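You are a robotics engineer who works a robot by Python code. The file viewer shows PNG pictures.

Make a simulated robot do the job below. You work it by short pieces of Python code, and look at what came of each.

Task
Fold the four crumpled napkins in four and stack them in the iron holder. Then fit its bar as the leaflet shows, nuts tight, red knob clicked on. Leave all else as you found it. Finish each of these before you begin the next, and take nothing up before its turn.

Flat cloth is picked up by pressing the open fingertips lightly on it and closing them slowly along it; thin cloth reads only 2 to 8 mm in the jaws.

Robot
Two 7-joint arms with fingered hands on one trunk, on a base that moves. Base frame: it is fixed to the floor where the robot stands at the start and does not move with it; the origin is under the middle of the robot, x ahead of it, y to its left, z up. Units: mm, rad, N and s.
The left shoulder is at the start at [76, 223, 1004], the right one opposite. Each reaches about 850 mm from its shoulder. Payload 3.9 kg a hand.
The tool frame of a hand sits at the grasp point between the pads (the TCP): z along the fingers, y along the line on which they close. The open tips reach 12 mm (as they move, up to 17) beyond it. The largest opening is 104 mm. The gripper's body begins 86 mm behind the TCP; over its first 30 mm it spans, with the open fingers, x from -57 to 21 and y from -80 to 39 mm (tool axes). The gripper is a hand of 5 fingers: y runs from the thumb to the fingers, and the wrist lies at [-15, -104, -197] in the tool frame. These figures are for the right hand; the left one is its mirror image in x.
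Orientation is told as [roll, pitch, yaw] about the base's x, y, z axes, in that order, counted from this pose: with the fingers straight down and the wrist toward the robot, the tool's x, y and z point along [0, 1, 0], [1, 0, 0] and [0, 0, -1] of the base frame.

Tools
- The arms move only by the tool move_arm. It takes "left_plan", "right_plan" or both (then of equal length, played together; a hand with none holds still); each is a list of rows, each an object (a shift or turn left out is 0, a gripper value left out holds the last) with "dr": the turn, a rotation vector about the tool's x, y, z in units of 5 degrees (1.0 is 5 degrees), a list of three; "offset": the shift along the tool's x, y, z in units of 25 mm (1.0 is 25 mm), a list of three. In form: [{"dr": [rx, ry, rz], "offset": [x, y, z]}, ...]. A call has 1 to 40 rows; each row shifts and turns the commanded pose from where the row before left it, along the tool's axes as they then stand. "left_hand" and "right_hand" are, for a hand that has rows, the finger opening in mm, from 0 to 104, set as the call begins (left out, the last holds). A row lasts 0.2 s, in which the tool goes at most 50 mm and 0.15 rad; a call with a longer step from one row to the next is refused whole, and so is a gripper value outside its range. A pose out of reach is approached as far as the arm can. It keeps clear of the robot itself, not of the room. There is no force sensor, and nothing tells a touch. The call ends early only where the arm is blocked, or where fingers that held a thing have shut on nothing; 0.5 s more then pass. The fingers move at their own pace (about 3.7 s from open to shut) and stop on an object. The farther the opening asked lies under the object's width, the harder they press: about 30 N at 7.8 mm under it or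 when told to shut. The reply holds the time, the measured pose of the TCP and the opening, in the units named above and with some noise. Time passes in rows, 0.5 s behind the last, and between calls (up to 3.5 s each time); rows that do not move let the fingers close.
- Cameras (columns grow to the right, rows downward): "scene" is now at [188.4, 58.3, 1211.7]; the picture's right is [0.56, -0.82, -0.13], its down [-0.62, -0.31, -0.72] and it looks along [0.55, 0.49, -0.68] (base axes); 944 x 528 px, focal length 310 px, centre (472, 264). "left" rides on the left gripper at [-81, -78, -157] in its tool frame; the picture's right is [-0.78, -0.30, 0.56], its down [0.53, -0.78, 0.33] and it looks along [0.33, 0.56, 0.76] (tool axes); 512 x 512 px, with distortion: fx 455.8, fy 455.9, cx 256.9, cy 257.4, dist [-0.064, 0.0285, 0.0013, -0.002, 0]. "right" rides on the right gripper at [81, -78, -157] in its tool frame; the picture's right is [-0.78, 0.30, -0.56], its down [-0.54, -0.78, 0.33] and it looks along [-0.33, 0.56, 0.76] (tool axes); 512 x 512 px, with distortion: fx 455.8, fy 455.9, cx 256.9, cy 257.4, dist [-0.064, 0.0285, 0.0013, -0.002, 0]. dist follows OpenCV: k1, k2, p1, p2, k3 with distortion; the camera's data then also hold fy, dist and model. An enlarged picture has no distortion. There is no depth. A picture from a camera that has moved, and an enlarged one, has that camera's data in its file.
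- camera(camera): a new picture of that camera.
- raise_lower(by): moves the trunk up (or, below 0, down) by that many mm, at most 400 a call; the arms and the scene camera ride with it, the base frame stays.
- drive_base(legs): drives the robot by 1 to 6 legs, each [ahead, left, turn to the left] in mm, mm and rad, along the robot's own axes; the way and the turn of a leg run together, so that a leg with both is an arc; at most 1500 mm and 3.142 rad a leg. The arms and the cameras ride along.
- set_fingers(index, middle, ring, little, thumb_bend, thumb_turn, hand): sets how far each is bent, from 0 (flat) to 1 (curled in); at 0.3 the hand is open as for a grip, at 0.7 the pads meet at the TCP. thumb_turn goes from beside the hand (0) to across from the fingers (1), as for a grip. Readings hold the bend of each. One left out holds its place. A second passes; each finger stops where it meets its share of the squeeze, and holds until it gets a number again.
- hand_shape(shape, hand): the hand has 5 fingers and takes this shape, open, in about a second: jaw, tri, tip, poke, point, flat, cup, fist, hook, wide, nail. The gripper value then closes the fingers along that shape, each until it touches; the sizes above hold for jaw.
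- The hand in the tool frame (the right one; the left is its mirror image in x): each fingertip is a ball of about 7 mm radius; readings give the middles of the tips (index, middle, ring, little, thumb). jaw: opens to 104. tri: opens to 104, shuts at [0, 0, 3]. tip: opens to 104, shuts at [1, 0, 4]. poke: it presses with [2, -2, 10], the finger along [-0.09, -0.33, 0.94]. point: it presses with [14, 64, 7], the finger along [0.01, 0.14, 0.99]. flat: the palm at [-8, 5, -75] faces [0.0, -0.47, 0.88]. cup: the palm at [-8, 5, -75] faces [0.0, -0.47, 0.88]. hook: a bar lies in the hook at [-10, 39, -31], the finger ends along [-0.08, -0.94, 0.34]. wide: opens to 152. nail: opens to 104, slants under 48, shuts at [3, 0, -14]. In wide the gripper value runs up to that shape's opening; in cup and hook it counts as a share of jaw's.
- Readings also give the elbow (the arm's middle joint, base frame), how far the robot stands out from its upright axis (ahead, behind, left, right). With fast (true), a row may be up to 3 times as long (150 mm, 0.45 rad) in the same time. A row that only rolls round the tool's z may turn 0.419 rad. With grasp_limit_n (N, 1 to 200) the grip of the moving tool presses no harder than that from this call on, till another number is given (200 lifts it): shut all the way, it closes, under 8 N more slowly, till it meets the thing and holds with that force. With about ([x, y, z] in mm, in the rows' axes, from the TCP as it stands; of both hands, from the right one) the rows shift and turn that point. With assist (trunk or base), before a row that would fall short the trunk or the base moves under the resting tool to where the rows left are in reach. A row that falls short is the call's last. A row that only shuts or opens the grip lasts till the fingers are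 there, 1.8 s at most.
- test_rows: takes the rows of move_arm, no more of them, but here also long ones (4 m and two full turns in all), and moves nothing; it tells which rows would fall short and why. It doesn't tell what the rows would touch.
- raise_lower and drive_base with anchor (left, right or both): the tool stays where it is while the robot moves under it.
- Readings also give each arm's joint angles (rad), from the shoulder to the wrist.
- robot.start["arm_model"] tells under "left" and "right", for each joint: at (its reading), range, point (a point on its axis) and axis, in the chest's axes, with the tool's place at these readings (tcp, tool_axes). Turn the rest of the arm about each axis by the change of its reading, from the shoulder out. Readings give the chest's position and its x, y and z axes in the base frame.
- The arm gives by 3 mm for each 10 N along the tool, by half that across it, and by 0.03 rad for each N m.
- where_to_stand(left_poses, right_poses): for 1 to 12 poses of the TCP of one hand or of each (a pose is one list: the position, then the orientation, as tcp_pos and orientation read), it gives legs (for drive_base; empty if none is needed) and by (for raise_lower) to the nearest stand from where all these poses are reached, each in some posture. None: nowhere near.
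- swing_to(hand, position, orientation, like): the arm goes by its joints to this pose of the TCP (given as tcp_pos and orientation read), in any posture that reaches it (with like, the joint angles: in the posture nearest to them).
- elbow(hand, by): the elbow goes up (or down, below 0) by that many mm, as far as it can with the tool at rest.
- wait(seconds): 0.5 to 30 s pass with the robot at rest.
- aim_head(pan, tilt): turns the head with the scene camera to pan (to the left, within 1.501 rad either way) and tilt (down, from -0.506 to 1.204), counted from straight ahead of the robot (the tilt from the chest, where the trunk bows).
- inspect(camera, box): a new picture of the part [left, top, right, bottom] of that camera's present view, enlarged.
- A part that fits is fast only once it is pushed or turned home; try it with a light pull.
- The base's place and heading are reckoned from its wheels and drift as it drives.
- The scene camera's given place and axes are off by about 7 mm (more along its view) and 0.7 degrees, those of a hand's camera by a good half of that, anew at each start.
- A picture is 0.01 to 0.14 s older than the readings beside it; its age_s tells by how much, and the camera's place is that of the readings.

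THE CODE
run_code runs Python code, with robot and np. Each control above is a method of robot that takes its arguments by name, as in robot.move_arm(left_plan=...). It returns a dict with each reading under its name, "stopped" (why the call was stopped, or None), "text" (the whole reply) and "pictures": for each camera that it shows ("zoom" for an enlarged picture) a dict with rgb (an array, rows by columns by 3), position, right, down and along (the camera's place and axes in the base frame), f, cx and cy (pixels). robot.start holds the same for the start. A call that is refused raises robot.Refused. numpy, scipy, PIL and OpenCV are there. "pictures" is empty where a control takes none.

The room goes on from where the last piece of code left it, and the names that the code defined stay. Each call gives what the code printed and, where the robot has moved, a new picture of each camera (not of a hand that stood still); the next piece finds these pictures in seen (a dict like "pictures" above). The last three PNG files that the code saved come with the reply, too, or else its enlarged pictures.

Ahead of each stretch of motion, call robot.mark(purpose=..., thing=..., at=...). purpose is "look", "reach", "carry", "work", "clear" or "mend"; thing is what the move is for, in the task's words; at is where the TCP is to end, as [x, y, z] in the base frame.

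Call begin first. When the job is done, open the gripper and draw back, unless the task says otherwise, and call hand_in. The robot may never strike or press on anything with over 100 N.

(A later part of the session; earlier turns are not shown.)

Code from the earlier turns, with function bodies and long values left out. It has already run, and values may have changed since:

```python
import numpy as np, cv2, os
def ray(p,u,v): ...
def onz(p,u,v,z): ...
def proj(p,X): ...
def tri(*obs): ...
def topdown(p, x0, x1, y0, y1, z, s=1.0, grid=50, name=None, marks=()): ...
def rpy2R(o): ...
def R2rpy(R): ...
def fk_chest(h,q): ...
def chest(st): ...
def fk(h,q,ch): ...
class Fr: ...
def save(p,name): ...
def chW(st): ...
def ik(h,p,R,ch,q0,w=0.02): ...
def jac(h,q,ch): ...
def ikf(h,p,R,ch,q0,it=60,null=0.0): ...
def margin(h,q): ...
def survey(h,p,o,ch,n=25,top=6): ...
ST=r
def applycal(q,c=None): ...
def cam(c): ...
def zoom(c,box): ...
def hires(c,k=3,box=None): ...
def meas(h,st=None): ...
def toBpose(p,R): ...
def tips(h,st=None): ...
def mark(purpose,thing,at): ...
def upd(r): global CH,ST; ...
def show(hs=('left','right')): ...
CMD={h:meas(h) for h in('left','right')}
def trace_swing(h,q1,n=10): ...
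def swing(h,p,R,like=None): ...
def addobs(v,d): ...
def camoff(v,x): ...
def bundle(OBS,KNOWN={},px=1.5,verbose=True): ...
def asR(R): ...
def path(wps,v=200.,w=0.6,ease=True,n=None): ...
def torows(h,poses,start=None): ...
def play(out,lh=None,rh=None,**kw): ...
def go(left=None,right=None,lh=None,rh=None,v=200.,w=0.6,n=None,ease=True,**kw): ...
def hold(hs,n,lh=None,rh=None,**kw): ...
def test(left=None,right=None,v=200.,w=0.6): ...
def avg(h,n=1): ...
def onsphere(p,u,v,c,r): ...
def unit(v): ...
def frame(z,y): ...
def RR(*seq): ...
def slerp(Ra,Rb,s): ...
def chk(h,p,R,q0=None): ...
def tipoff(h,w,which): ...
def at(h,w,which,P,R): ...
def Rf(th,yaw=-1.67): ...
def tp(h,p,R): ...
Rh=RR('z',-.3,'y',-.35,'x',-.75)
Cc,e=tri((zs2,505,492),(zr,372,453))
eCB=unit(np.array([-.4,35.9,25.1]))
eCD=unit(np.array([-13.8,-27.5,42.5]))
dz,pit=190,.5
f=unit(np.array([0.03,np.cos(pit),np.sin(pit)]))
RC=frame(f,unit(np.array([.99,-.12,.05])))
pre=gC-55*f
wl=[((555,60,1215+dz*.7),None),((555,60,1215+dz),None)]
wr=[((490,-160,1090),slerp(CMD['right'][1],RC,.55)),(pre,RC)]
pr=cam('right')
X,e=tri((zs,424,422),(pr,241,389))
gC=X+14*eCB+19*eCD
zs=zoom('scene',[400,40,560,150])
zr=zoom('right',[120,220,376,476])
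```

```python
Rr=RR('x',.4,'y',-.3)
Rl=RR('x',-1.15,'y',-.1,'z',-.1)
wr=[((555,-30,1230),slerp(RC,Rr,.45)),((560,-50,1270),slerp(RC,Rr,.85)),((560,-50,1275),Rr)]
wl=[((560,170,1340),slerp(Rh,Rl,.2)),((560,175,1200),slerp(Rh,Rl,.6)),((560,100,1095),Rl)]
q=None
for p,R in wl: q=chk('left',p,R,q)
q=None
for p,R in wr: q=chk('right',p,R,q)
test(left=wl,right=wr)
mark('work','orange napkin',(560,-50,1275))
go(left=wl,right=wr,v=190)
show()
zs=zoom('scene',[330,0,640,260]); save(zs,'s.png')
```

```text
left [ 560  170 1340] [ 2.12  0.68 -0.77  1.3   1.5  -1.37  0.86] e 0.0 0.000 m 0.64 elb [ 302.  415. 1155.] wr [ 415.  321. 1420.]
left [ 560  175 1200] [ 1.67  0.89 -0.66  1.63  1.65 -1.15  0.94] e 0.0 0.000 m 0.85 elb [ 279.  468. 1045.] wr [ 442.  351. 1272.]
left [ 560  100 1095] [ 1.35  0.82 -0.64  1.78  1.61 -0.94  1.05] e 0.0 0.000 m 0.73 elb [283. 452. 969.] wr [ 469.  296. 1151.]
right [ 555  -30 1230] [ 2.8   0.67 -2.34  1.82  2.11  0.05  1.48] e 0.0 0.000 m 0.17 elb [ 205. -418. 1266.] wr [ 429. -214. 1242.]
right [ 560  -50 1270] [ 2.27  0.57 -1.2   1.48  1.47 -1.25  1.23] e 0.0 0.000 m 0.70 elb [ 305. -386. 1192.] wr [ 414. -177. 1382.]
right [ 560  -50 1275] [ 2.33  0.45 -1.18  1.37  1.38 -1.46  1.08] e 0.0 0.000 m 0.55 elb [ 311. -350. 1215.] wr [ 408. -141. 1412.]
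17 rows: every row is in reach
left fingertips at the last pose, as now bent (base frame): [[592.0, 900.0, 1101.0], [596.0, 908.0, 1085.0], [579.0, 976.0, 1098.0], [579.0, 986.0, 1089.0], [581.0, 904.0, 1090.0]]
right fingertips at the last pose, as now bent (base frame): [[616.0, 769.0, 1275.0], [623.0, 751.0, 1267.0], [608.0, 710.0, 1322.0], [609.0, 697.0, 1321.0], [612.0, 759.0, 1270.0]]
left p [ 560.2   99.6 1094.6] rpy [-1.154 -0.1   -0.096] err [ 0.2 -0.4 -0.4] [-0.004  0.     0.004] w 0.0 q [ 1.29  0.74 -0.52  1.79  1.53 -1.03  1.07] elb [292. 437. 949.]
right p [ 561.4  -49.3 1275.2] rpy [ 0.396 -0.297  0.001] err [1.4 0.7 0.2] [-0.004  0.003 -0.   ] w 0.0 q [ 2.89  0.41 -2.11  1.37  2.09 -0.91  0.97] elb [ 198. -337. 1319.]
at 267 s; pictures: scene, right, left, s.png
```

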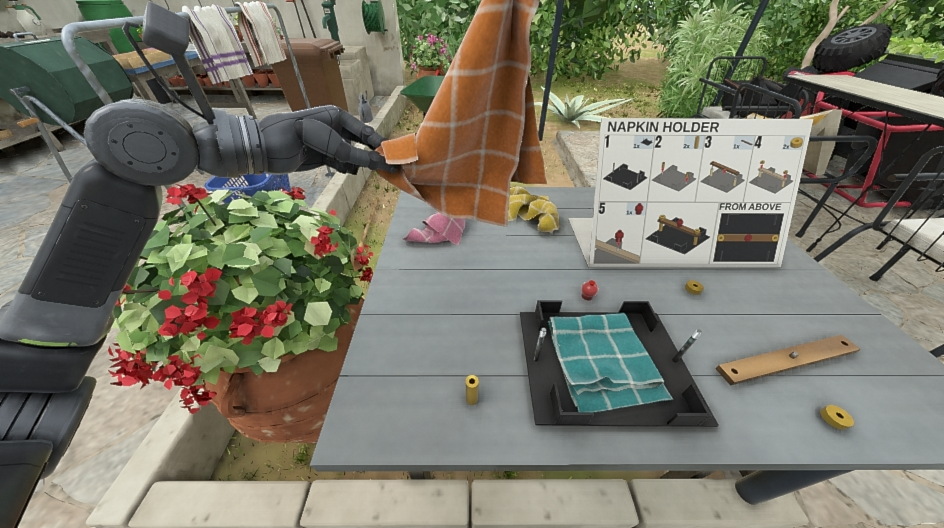

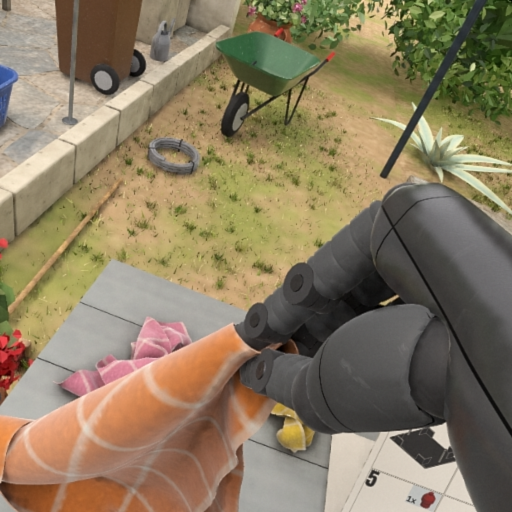

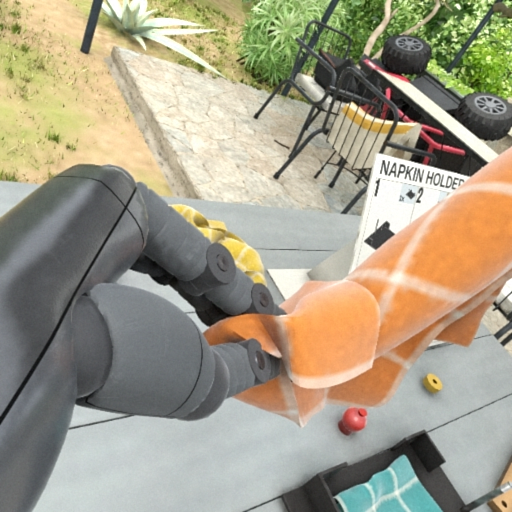

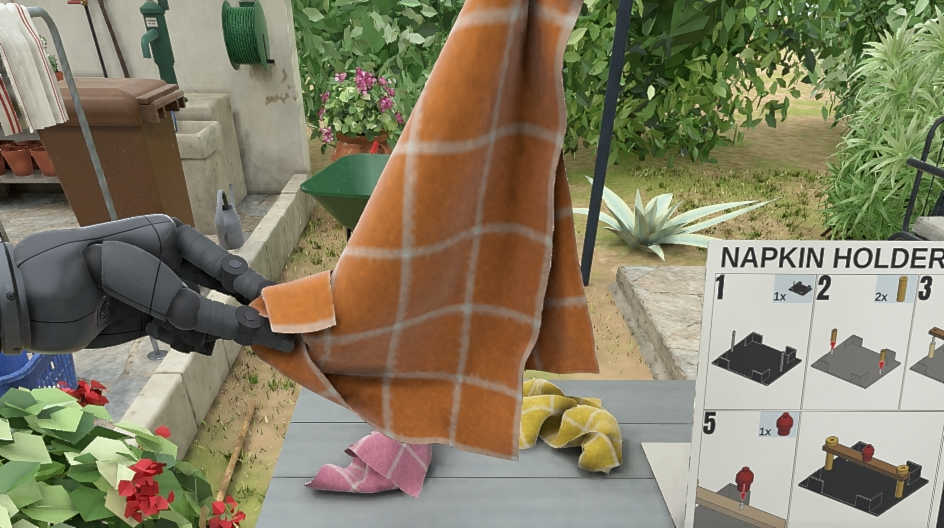

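```python
mark('clear','orange napkin',(545,150,1060))
hold(['left'],1,lh=44)
go(left=[((552,135,1100),None),((545,150,1060),RR('x',-1.35,'z',-.1))],v=130)
show(['left'])
zs=zoom('scene',[380,0,640,290]); save(zs,'s.png')
```

```text
left p [ 544.8  150.7 1059.9] rpy [-1.354 -0.002 -0.1  ] err [-0.2  0.7 -0.1] [-0.004 -0.002 -0.   ] w 43.6 q [ 1.02  0.85 -0.37  1.81  1.77 -0.94  0.97] elb [239. 465. 912.]
at 269 s; pictures: scene, left, s.png
```

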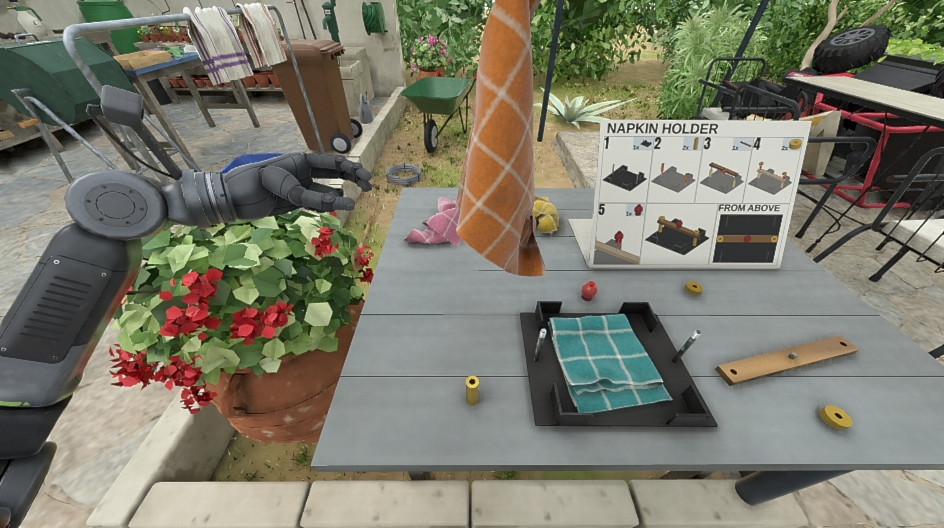

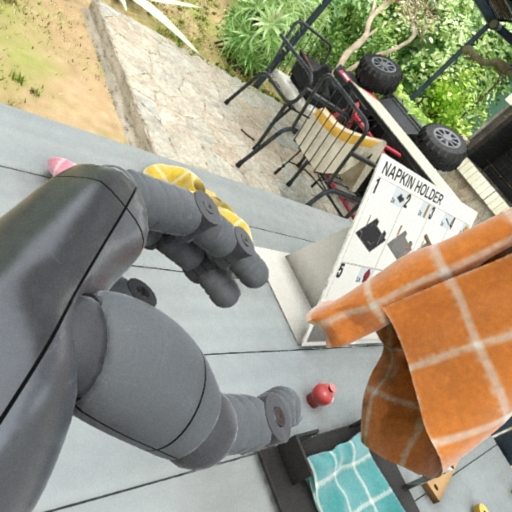

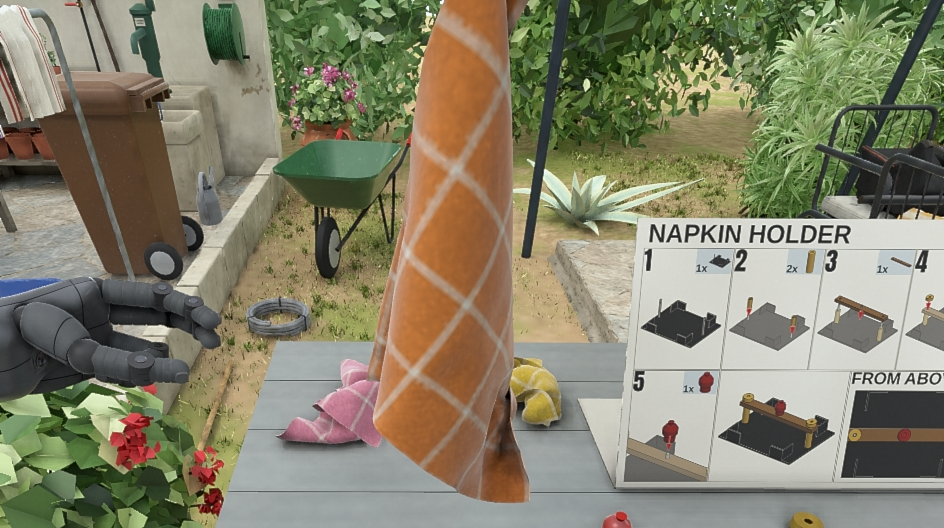

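```python
zs=zoom('scene',[410,140,600,285]); save(zs,'s.png')
zl=zoom('left',[270,230,512,490]); save(zl,'l.png')
zr=cam('right'); save(zr,'r.png')
```

```text
at 273 s; pictures: s.png, l.png, r.png
```

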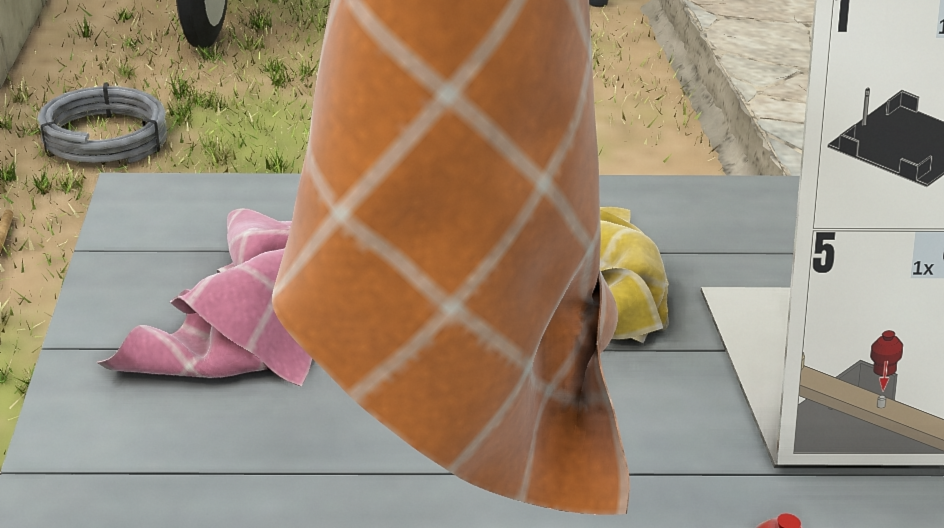

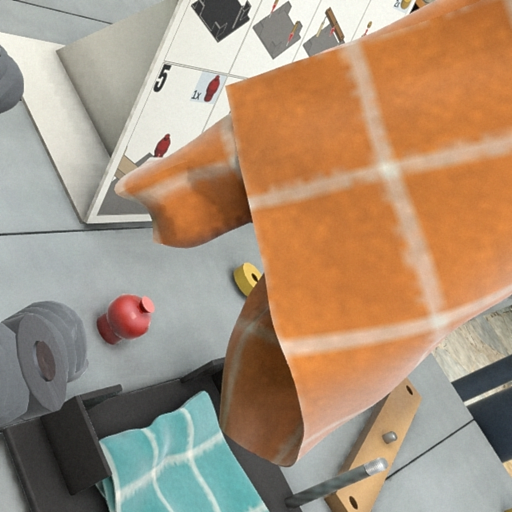

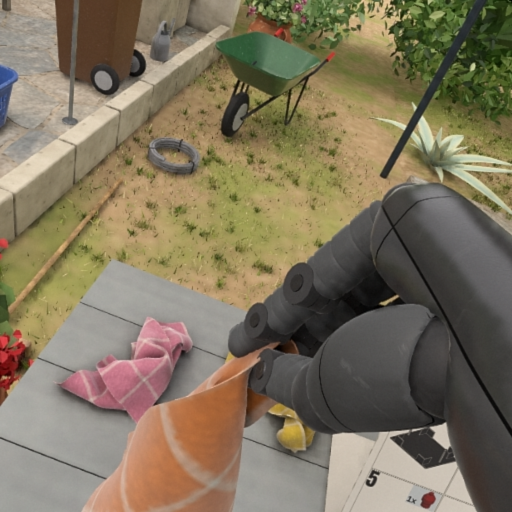

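```python
zr=zoom('right',[60,370,202,512]); save(zr,'r.png')
pR=meas('right')[0]
for d in [265,275,285]: print(d,onsphere(zl,227,85,pR,d))
print(tri((zl,227,85),(cam('right'),128,436)))
for nm,a,b in [('e2',(287,345),(275,290)),('x12',(440,320),(310,165)),('e3',(290,463),(350,393)),('e3b',(290,463),(452,470))]:
    X,e=tri((zl,*a),(zs,*b)); print(nm,X.round(1),e)
```

```text
265 [array([ 528.799,  168.398, 1127.115]), array([ 633.218,  -97.567, 1025.039])]
275 [array([ 522.997,  183.178, 1132.787]), array([ 639.021, -112.346, 1019.367])]
285 [array([ 517.537,  197.084, 1138.124]), array([ 644.48 , -126.252, 1014.03 ])]
(array([ 599.261,    4.888, 1066.824]), [6.6, 6.6])
e2 [ 505.5   22.4 1042.6] [0.9, 0.9]
x12 [ 495.6   10.6 1089.1] [4.7, 4.7]
e3 [ 478.    -2.2 1014.5] [3.3, 3.3]
e3b [474.4 -40.8 988.4] [1.7, 1.7]
at 273 s; pictures: r.png
```

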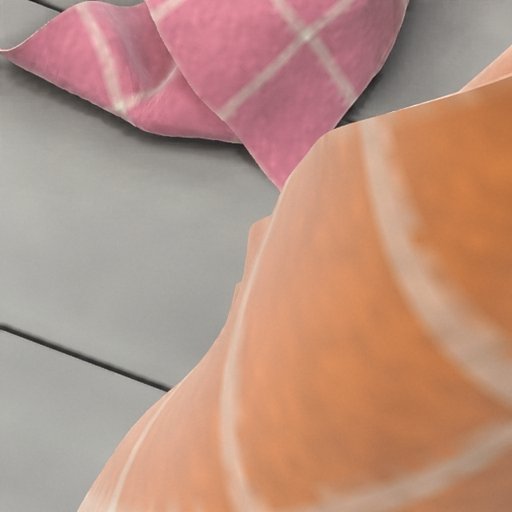

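```python
D,e=tri((zl,227,85),(zr,251,226)); print(D.round(1),e,np.linalg.norm(D-pR))
e2=np.array([505.5,22.4,1042.6])
for nm,uv,dist,ref in [('a1',(250,203),48.5,D),('c1',(350,45),48.5,D)]:
    print(nm,[x.round(1) for x in onsphere(zl,*uv,ref,dist)])
print([x.round(1) for x in onsphere(zl,250,203,e2,48.)])
print([x.round(1) for x in onsphere(zl,388,170,D,68.)])
print([x.round(1) for x in onsphere(zl,227,85,e2,95.)])
```

```text
[ 600.1    5.  1067.3] [7.6, 7.6] 218.45142877558604
a1 [array([ 553.9,    1.8, 1047.7]), array([ 553.9,    1.8, 1047.7])]
c1 [array([ 576.4,   10.4, 1109.2]), array([ 589.9,  -29.3, 1100. ])]
[array([ 544.1,   40.6, 1064.6]), array([ 551.4,   11.9, 1052.1])]
[array([ 538.1,    5. , 1095.1]), array([ 545.4,  -31.2, 1085.1])]
[array([ 564.3,   78. , 1092.4]), array([ 595.4,   -1.3, 1062. ])]
at 273 s; pictures: none, as the robot has not moved
```

```python
for psi in [1.2,1.4,1.6]:
    for p in [(560,-50,1260),(590,-40,1240)]:
        R=RR('x',.4,'y',-.3,'z',psi); print(psi,p,end=' '); chk('right',p,R); test(right=[(p,R)])
```

```text
1.2 (560, -50, 1260) right [ 560  -50 1260] [ 2.32  0.01 -0.59  0.04  1.69 -1.86 -0.59] e 4.3 0.005 m 0.00 elb [ 326. -216. 1237.] wr [ 585. -225. 1395.]
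12 rows: every row is in reach
right fingertips at the last pose, as now bent (base frame): [[609.0, 762.0, 1261.0], [629.0, 761.0, 1252.0], [662.0, 732.0, 1308.0], [675.0, 729.0, 1306.0], [618.0, 755.0, 1255.0]]
1.2 (590, -40, 1240) right [ 590  -40 1240] [ 2.1   0.14 -0.68  0.5   1.83 -1.75 -0.39] e 24.6 0.027 m 0.25 elb [ 360. -258. 1173.] wr [ 592. -218. 1364.]
12 rows: right hand would fall short: row 11 (row 11: the arm is stretched; short by 3.0 mm and 0.07 rad; the last pose is in reach with the trunk moved by 150.0 mm; with assist the robot looks for a place from which the rows are in reach)
right fingertips at the last pose, as now bent (base frame): [[636.0, 778.0, 1241.0], [656.0, 776.0, 1232.0], [690.0, 747.0, 1288.0], [702.0, 744.0, 1286.0], [645.0, 770.0, 1235.0]]
1.4 (560, -50, 1260) right [ 560  -50 1260] [ 2.3   0.01 -0.76  0.05  1.93 -1.99 -0.67] e 31.6 0.017 m 0.01 elb [ 331. -214. 1229.] wr [ 592. -222. 1385.]
13 rows: right hand would fall short: row 11, 12, 13 (row 11: the arm is stretched; short by 1.0 mm and 0.07 rad; the last pose is in reach with the trunk moved by 200.0 mm; with assist the robot looks for a place from which the rows are in reach)
right fingertips at the last pose, as now bent (base frame): [[609.0, 760.0, 1261.0], [628.0, 762.0, 1252.0], [667.0, 741.0, 1308.0], [680.0, 741.0, 1306.0], [619.0, 755.0, 1255.0]]
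1.4 (590, -40, 1240) right [ 590  -40 1240] [ 2.08  0.15 -0.72  0.51  1.96 -1.83 -0.48] e 49.2 0.060 m 0.18 elb [ 363. -259. 1167.] wr [ 598. -216. 1354.]
13 rows: right hand would fall short: row 11, 12, 13 (row 11: the arm is stretched; short by 4.0 mm and 0.105 rad; no clear posture reaches the last pose from here; it does with the base 100.0 mm ahead and 0.0 to the left and the trunk moved by 150.0; it does with the tool turned by [0.349, -0.314, -0.244] rad about the base axes; with assist the robot looks for a place from which the rows are in reach)
right fingertips at the last pose, as now bent (base frame): [[636.0, 776.0, 1241.0], [656.0, 778.0, 1232.0], [695.0, 757.0, 1288.0], [707.0, 756.0, 1286.0], [646.0, 770.0, 1235.0]]
1.6 (560, -50, 1260) right [ 560  -50 1260] [ 2.29 -0.01 -0.84  0.03  2.1  -2.01 -0.75] e 39.2 0.133 m 0.00 elb [ 334. -207. 1225.] wr [ 597. -213. 1376.]
15 rows: right hand would fall short: row 12, 13, 14, 15 (row 12: the arm is stretched; short by 1.0 mm and 0.105 rad; no clear posture reaches the last pose from here; it does with the base 100.0 mm ahead and 0.0 to the left and the trunk moved by 150.0; with assist the robot looks for a place from which the rows are in reach)
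right fingertips at the last pose, as now bent (base frame): [[609.0, 759.0, 1262.0], [628.0, 765.0, 1252.0], [670.0, 752.0, 1308.0], [683.0, 754.0, 1307.0], [620.0, 755.0, 1255.0]]
1.6 (590, -40, 1240) right [ 590  -40 1240] [ 2.05  0.13 -0.67  0.52  1.99 -1.92 -0.56] e 69.3 0.112 m 0.09 elb [ 366. -254. 1159.] wr [ 602. -209. 1344.]
15 rows: right hand would fall short: row 11, 12, 13, 14, 15 (row 11: the arm is stretched; short by 4.0 mm and 0.122 rad; no clear posture reaches the last pose from here; it does with the base 200.0 mm ahead and 0.0 to the left; with assist the robot looks for a place from which the rows are in reach)
right fingertips at the last pose, as now bent (base frame): [[636.0, 774.0, 1241.0], [656.0, 780.0, 1232.0], [698.0, 767.0, 1288.0], [710.0, 769.0, 1286.0], [648.0, 770.0, 1235.0]]
at 273 s; pictures: scene
```

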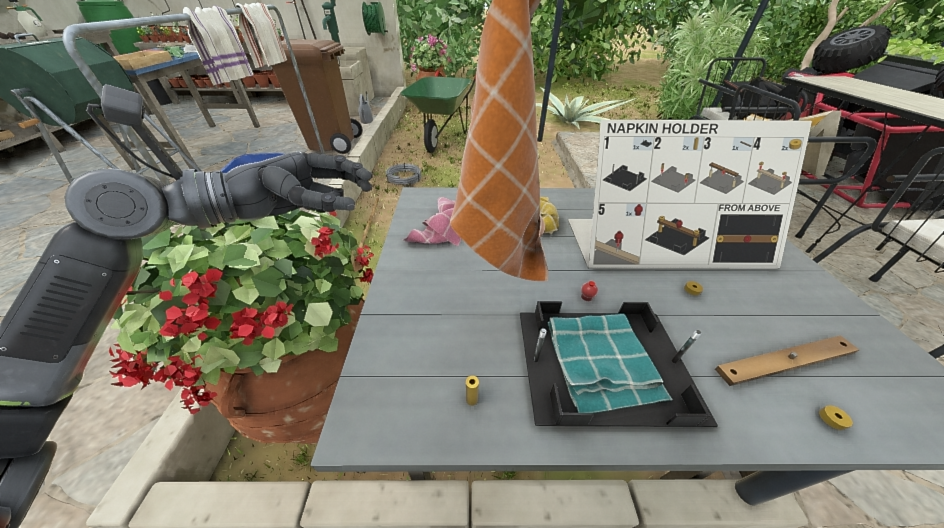

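```python
for p in [(520,-40,1240),(540,-40,1235)]:
  for a,b in [(.35,.15),(.45,.2),(.35,0)]:
    R=RR('z',1.5,'x',a,'y',b); print(p,a,b,R[:,2].round(2),end=' '); chk('right',p,R)
```

```text
(520, -40, 1240) 0.35 0.15 [-0.14  0.34 -0.93] right [ 520  -40 1240] [ 2.11  0.26 -0.85  0.79  2.07 -1.71 -0.46] e 0.0 0.000 m 0.29 elb [ 355. -293. 1171.] wr [ 550. -206. 1386.]
(520, -40, 1240) 0.45 0.2 [-0.18  0.43 -0.88] right [ 520  -40 1240] [ 2.03  0.29 -0.77  0.86  2.08 -1.66 -0.4 ] e 0.0 0.000 m 0.35 elb [ 361. -303. 1149.] wr [ 554. -221. 1368.]
(520, -40, 1240) 0.35 0 [ 0.    0.34 -0.94] right [ 520  -40 1240] [ 2.1   0.32 -0.87  0.93  2.05 -1.63 -0.51] e 0.0 0.000 m 0.38 elb [ 352. -312. 1166.] wr [ 528. -206. 1389.]
(540, -40, 1235) 0.35 0.15 [-0.14  0.34 -0.93] right [ 540  -40 1235] [ 2.13  0.2  -0.85  0.64  2.04 -1.75 -0.55] e 0.0 0.000 m 0.26 elb [ 355. -275. 1179.] wr [ 570. -206. 1381.]
(540, -40, 1235) 0.45 0.2 [-0.18  0.43 -0.88] right [ 540  -40 1235] [ 2.06  0.24 -0.77  0.72  2.05 -1.69 -0.48] e 0.0 0.000 m 0.32 elb [ 362. -288. 1157.] wr [ 574. -221. 1363.]
(540, -40, 1235) 0.35 0 [ 0.    0.34 -0.94] right [ 540  -40 1235] [ 2.11  0.28 -0.87  0.82  2.03 -1.65 -0.59] e 0.0 0.000 m 0.36 elb [ 354. -298. 1169.] wr [ 548. -206. 1384.]
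at 273 s; pictures: none, as the robot has not moved
```

```python
Rr2=RR('z',1.5,'x',.4,'y',.15)
Rl2=RR('x',-1.4,'z',-.1)
chk('left',(490,105,1045),Rl2)
mark('reach','orange napkin',(485,20,1040))
go(right=[((535,-35,1245),Rr2)],left=[((490,105,1045),Rl2)],w=.5)
show()
robot.wait(seconds=1.0)
zs=zoom('scene',[380,110,600,290]); save(zs,'s.png')
zl=zoom('left',[256,200,512,456]); save(zl,'l.png')
```

```text
left [ 490  105 1045] [ 0.85  0.85 -0.32  2.07  1.61 -0.82  1.18] e 0.0 0.000 m 0.45 elb [214. 465. 886.] wr [ 406.  311. 1064.]
left p [ 490.5  105.5 1044.6] rpy [-1.403 -0.002 -0.098] err [ 0.5  0.5 -0.4] [-0.003 -0.002  0.002] w 43.6 q [ 0.88  0.89 -0.37  2.08  1.62 -0.78  1.19] elb [212. 475. 895.]
right p [ 536.3  -33.5 1245.1] rpy [ 0.197 -0.386  1.432] err [1.3 1.5 0.1] [0.004 0.005 0.002] w 0.0 q [ 2.25  0.29 -1.26  0.69  2.46 -1.59 -0.61] elb [ 338. -299. 1202.]
at 277 s; pictures: scene, right, left, s.png, l.png
```

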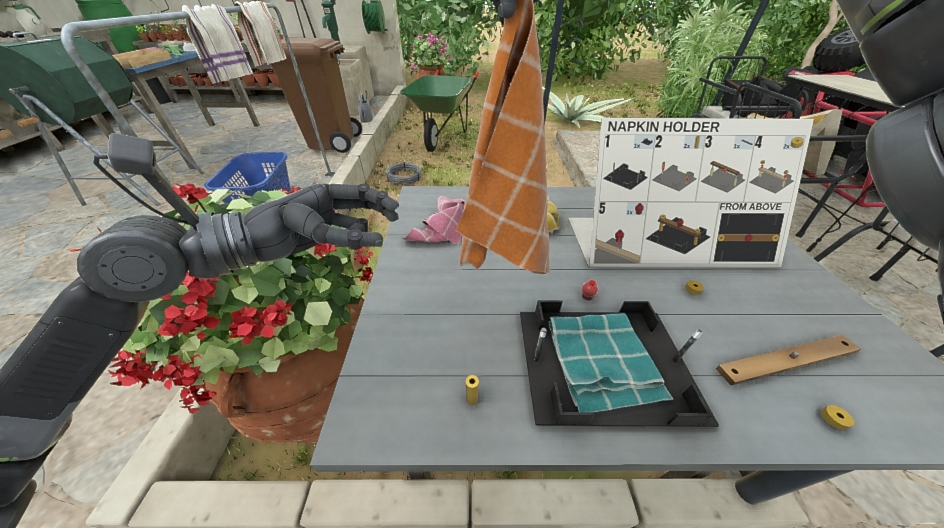

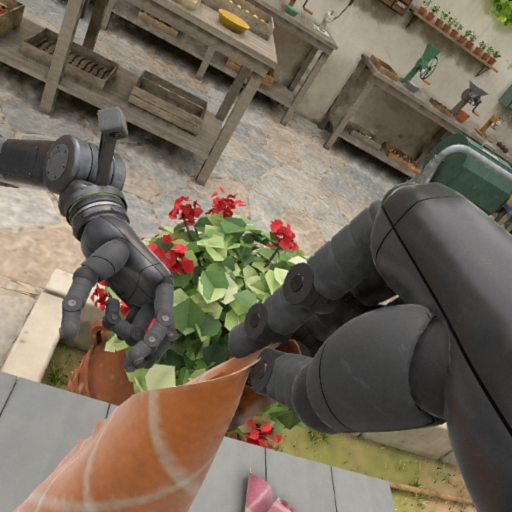

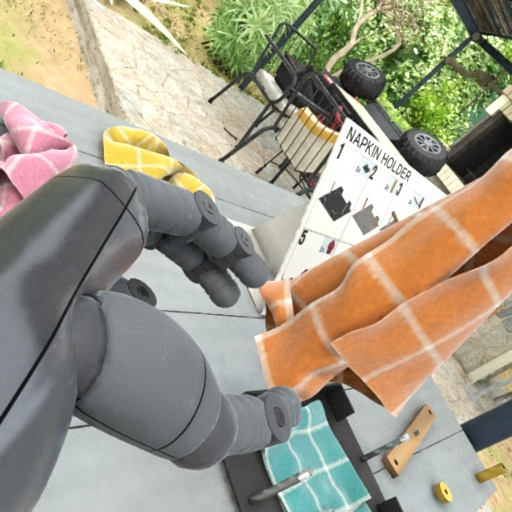

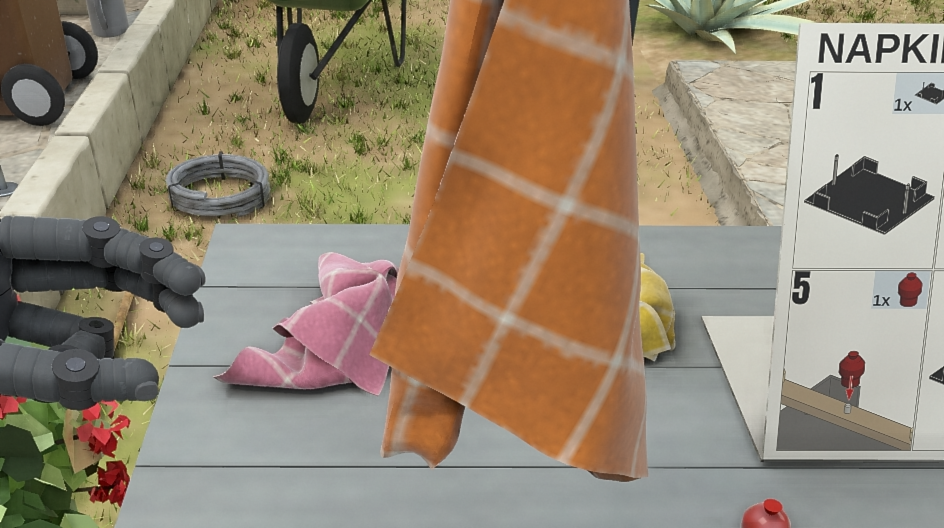

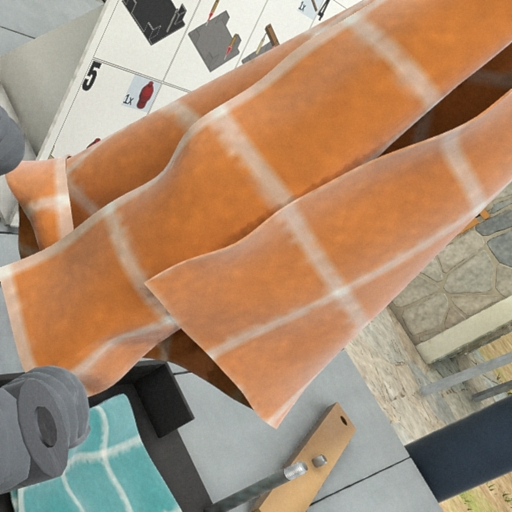

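```python
zs=zoom('scene',[380,110,600,290]); zl=zoom('left',[250,200,506,456]); save(zs,'s.png'); save(zl,'l.png')
```

```text
at 277 s; pictures: s.png, l.png
```

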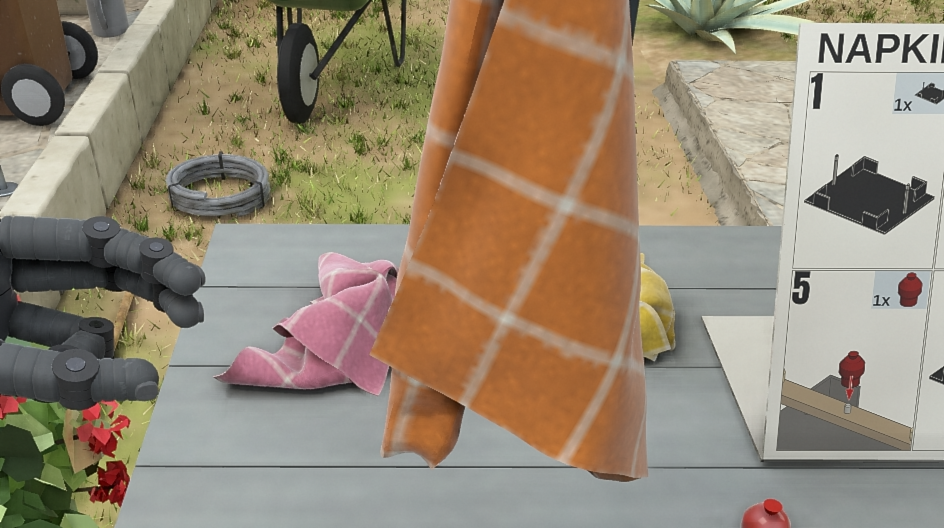

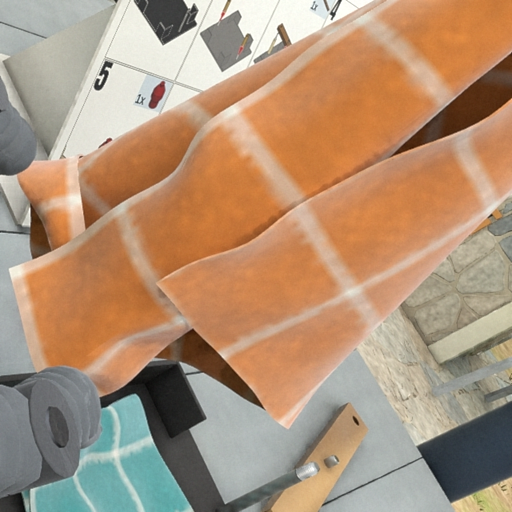

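```python
D,e=tri((zs,370,354),(zl,157,283)); print('D',D.round(1),e,np.linalg.norm(D-meas('right')[0]))
a1,e=tri((zs,464,404),(zl,223,356)); print('a1',a1.round(1),e,np.linalg.norm(a1-D))
c1,e=tri((zs,410,262),(zl,298,204)); print('c1',c1.round(1),e,np.linalg.norm(c1-D))
x1,e=tri((zs,505,320),(zl,352,293)); print('x1',x1.round(1),e)
B,e=tri((zs,383,456),(zl,9,270)); print('B',B.round(1),e)
B1,e=tri((zs,430,135),(zl,350,25)); print('?',B1.round(1),e)
eA=unit(a1-D); eC=unit(c1-D); n=unit(np.cross(eA,eC)); print(eA,eC,n)
```

```text
D [ 497.1   16.9 1029.6] [0.8, 0.8] 224.72002077230127
a1 [ 476.9  -23.1 1018.7] [0.7, 0.7] 46.17673005469379
c1 [ 498.5   -0.2 1073.8] [1.0, 1.0] 47.37742743762668
x1 [ 475.9  -37.3 1062. ] [1.1, 1.1]
B [524.6  10.4 963.9] [14.7, 14.7]
? [ 536.3   -7.6 1111.9] [3.0, 3.0]
[-0.438 -0.867 -0.238] [ 0.029 -0.36   0.932] [-0.897  0.402  0.184]
at 277 s; pictures: none, as the robot has not moved
```

```python
f=unit(np.array([-.3,-.92,-.24])); RD=frame(f,unit(np.array([.93,-.33,-.1])))
gD=D+15*eA+19*eC; pre=gD-50*f
q=chk('left',pre,RD); chk('left',gD,RD,q)
mark('reach','orange napkin',gD)
go(left=[(pre,RD),(gD,RD)],lh=40,v=110)
zs=zoom('scene',[400,160,560,290]); save(zs,'s.png')
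zl=zoom('left',[180,220,436,476]); save(zl,'l.png')
```

```text
left [ 506.   43. 1056.] [ 1.14  0.66 -0.52  1.86  1.67 -1.03  1.13] e 0.0 0.000 m 0.65 elb [289. 416. 908.] wr [ 466.  259. 1098.]
left [ 491.   -3. 1044.] [ 1.15  0.6  -0.6   1.93  1.53 -0.96  1.25] e 0.0 0.000 m 0.58 elb [299. 399. 901.] wr [ 451.  213. 1086.]
at 280 s; pictures: scene, left, s.png, l.png
```

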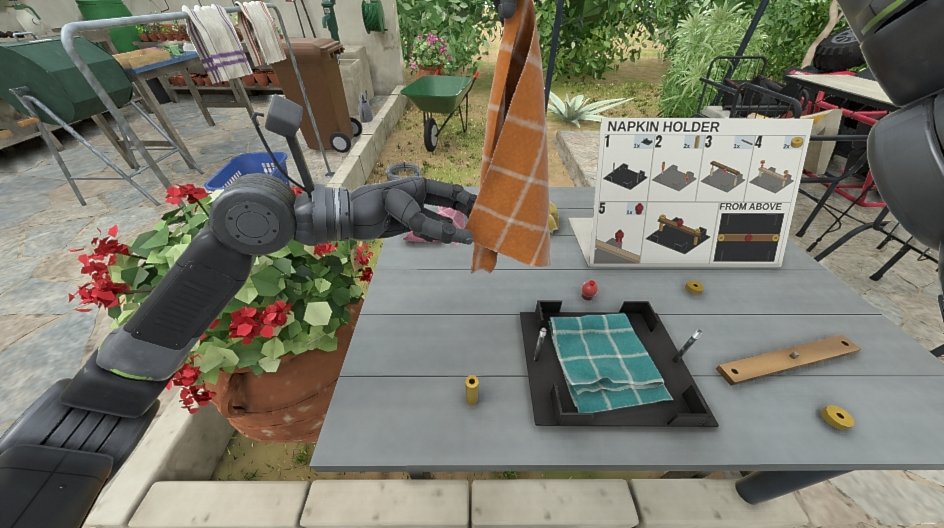

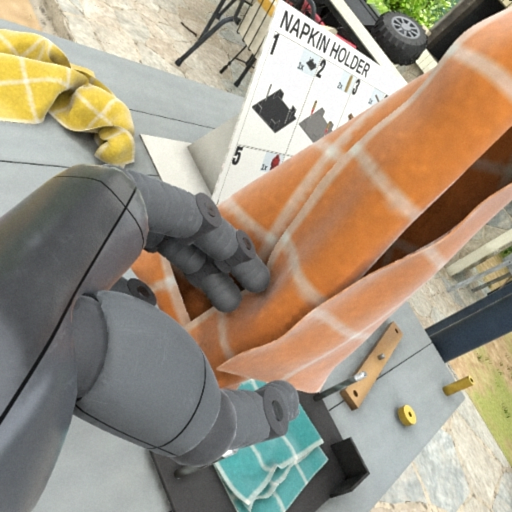

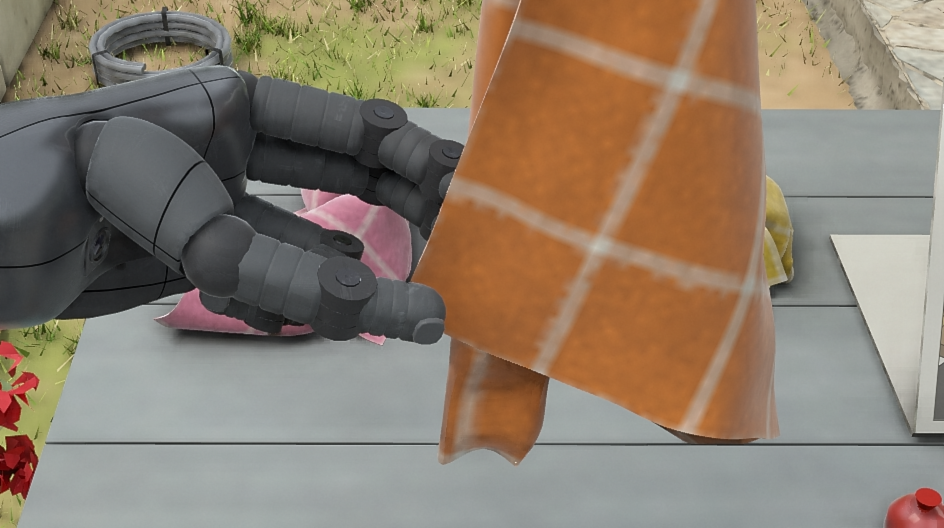

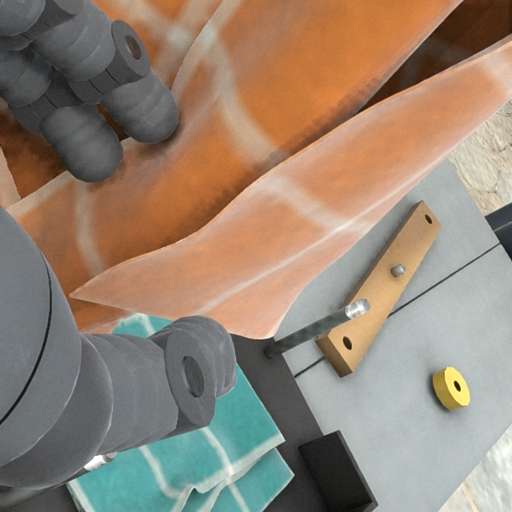

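```python
zs=zoom('scene',[400,160,560,290]); save(zs,'s.png')
zl=zoom('left',[180,220,436,476]); save(zl,'l.png')
p,R=meas('left')
for nm,a,b in [('D',(409,285),(70,297)),('c1',(452,182),(262,183)),('a1',(540,372),(200,310)),('x1',(598,246),(345,228))]:
    X,e=tri((zs,*a),(zl,*b)); print(nm,X.round(1),e,'tool',(R.T@(X-p)).round(1))
print(np.array(ST['left_fingertips']))
```

```text
D [ 489.1    7.3 1031.3] [4.4, 4.4] tool [14.7 -3.7 -5.9]
c1 [ 488.1   -8.  1072.2] [0.2, 0.2] tool [-28.7  -4.   -1.1]
a1 [ 473.2  -36.3 1017.8] [2.5, 2.5] tool [17.  -5.3 42.3]
x1 [ 474.9  -49.1 1060.4] [0.6, 0.6] tool [-27.4  -3.9  43.6]
[[ -8.3  27.7   4.5]
 [  8.8  26.6   3.8]
 [ 24.8  -6.6 -55.3]
 [ 36.6  -8.2 -60.6]
 [  0.1 -28.1   3.5]]
at 281 s; pictures: s.png, l.png
```

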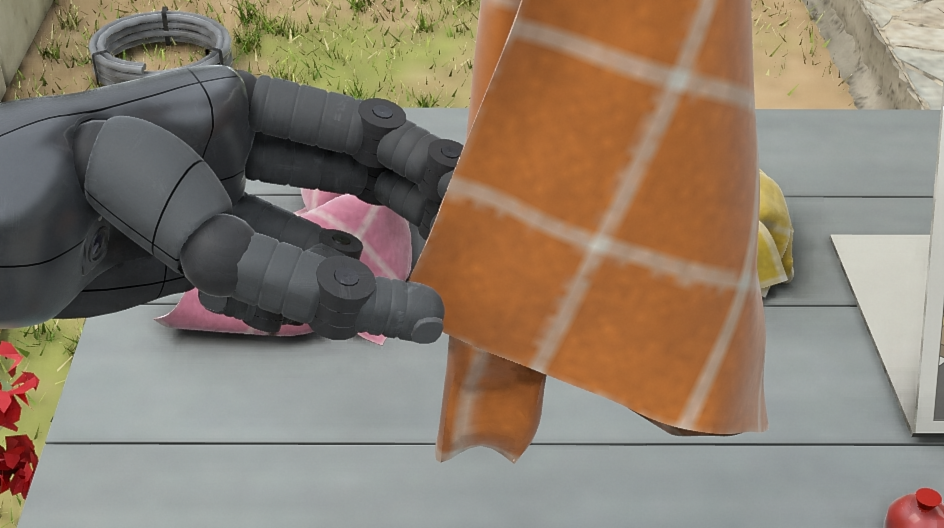

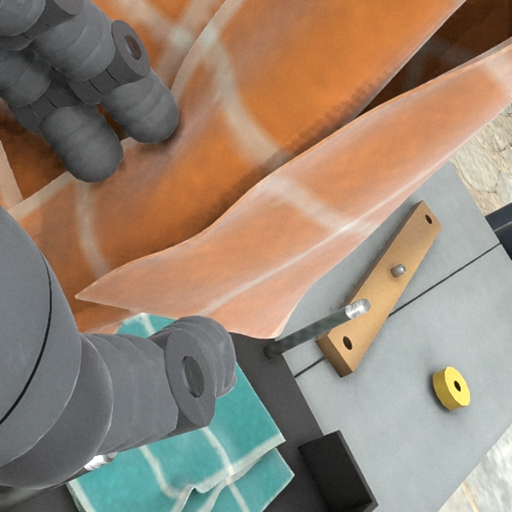

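```python
p,R=CMD['left']
go(left=[(p+R@np.array([-2,-8,7]),R)],lh=20,n=3)
zl=zoom('left',[180,220,436,476]); save(zl,'l0.png')
hold(['left'],1,lh=0,grasp_limit_n=12)
zs=zoom('scene',[400,160,560,290]); save(zs,'s.png')
zl=zoom('left',[180,220,436,476]); save(zl,'l.png')
print(ST['left_width'])
```

```text
10.4
at 284 s; pictures: scene, left, l0.png, s.png, l.png
```

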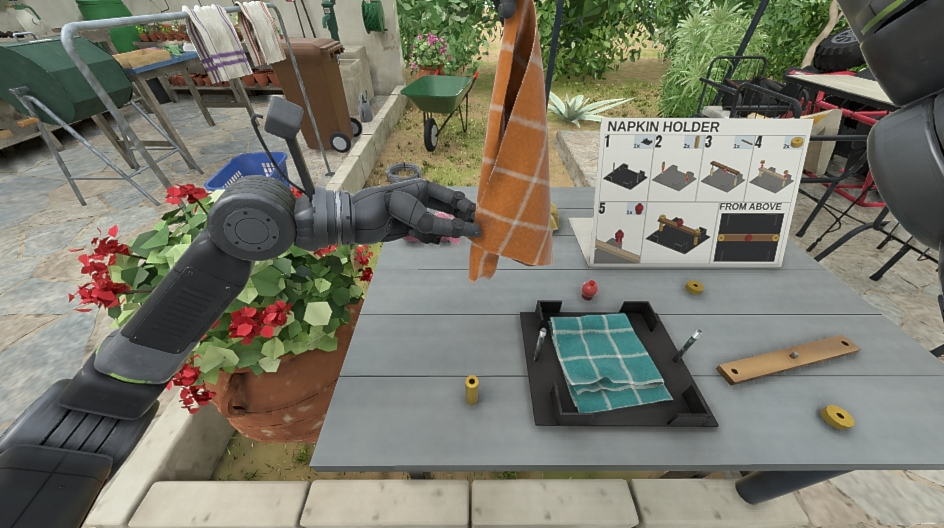

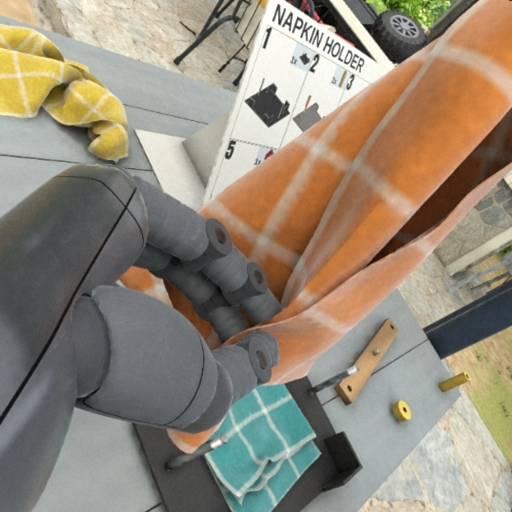

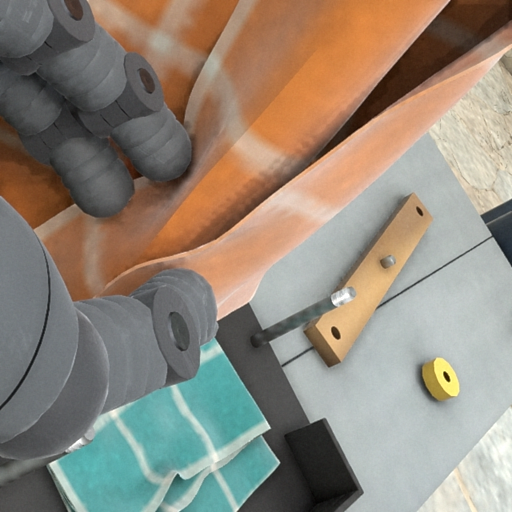

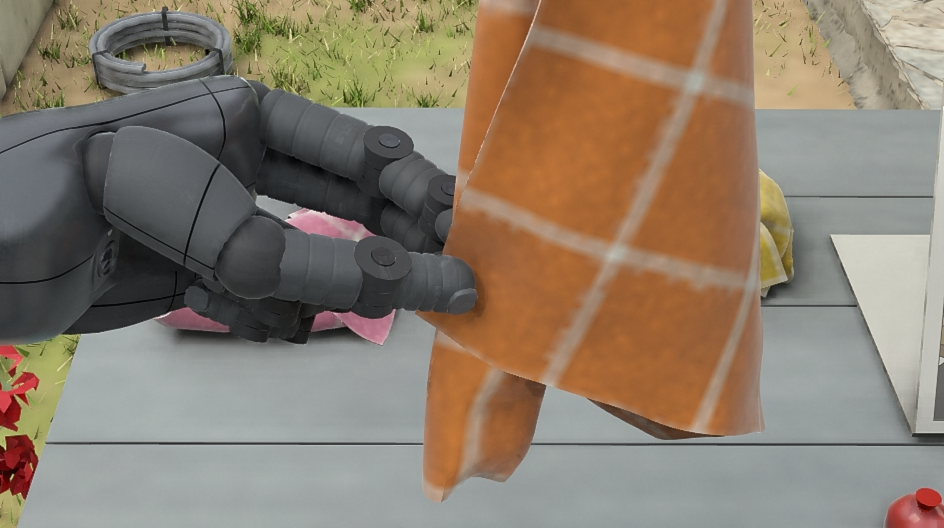

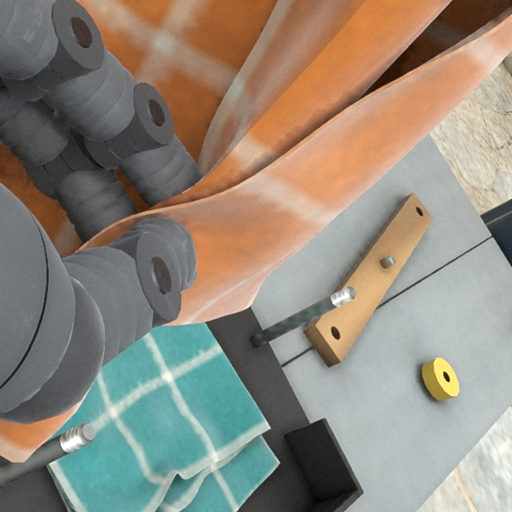

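```python
p,R=CMD['left']
mark('work','orange napkin',p+[-10,50,15])
go(left=[(p+[-10,50,15],R)],v=100)
print(ST['left_width'])
zs=zoom('scene',[380,140,560,290]); save(zs,'s.png')
zl=zoom('left',[180,220,436,476]); save(zl,'l.png')
```

```text
4.7
at 285 s; pictures: scene, left, s.png, l.png
```

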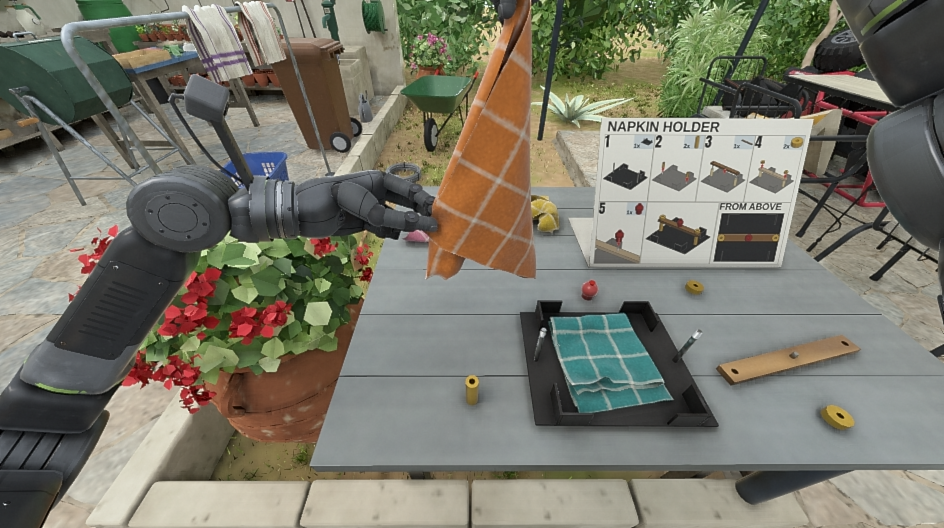

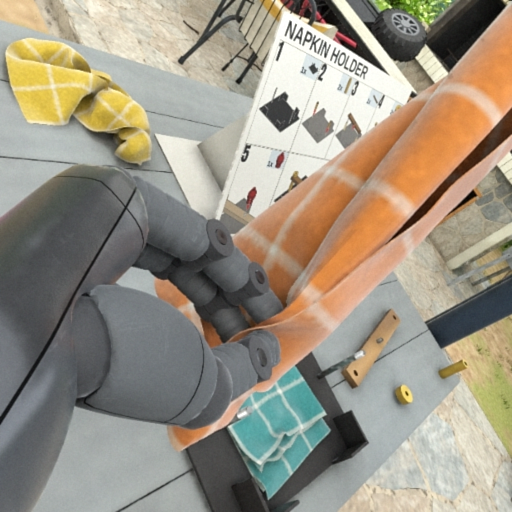

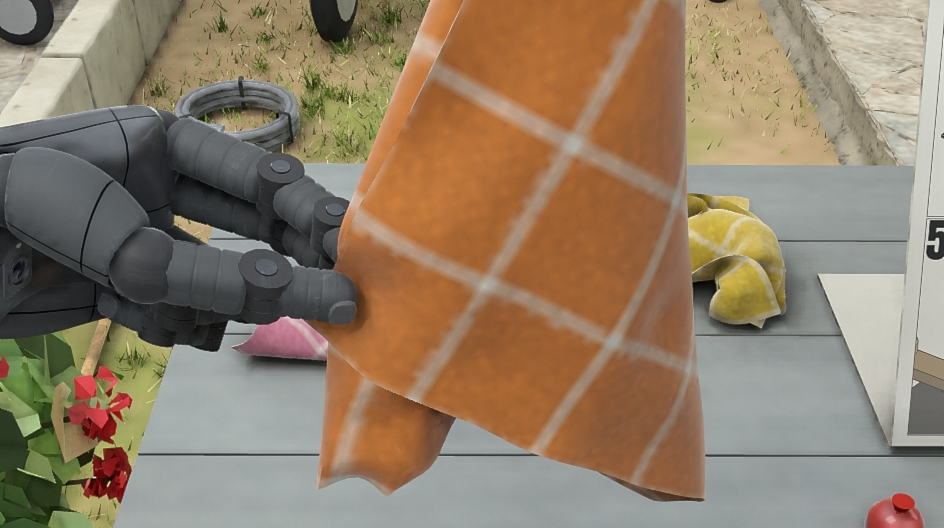

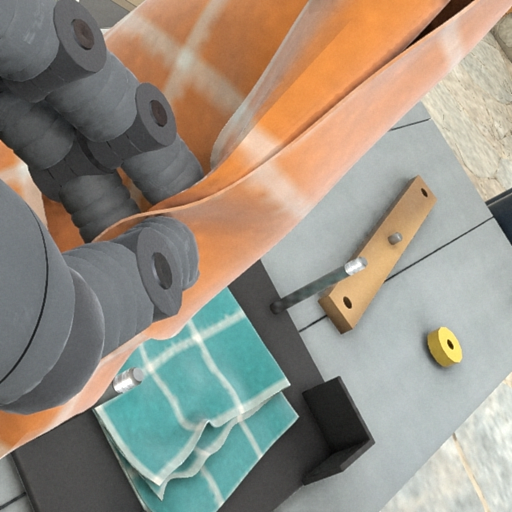

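```python
mark('mend','orange napkin',CMD['left'][0])
hold(['left'],1,lh=24)
upd(robot.wait(seconds=2.0))
zs=zoom('scene',[400,150,560,290]); save(zs,'s.png')
zl=zoom('left',[230,200,486,456]); save(zl,'l.png')
```

```text
at 289 s; pictures: scene, left, s.png, l.png
```

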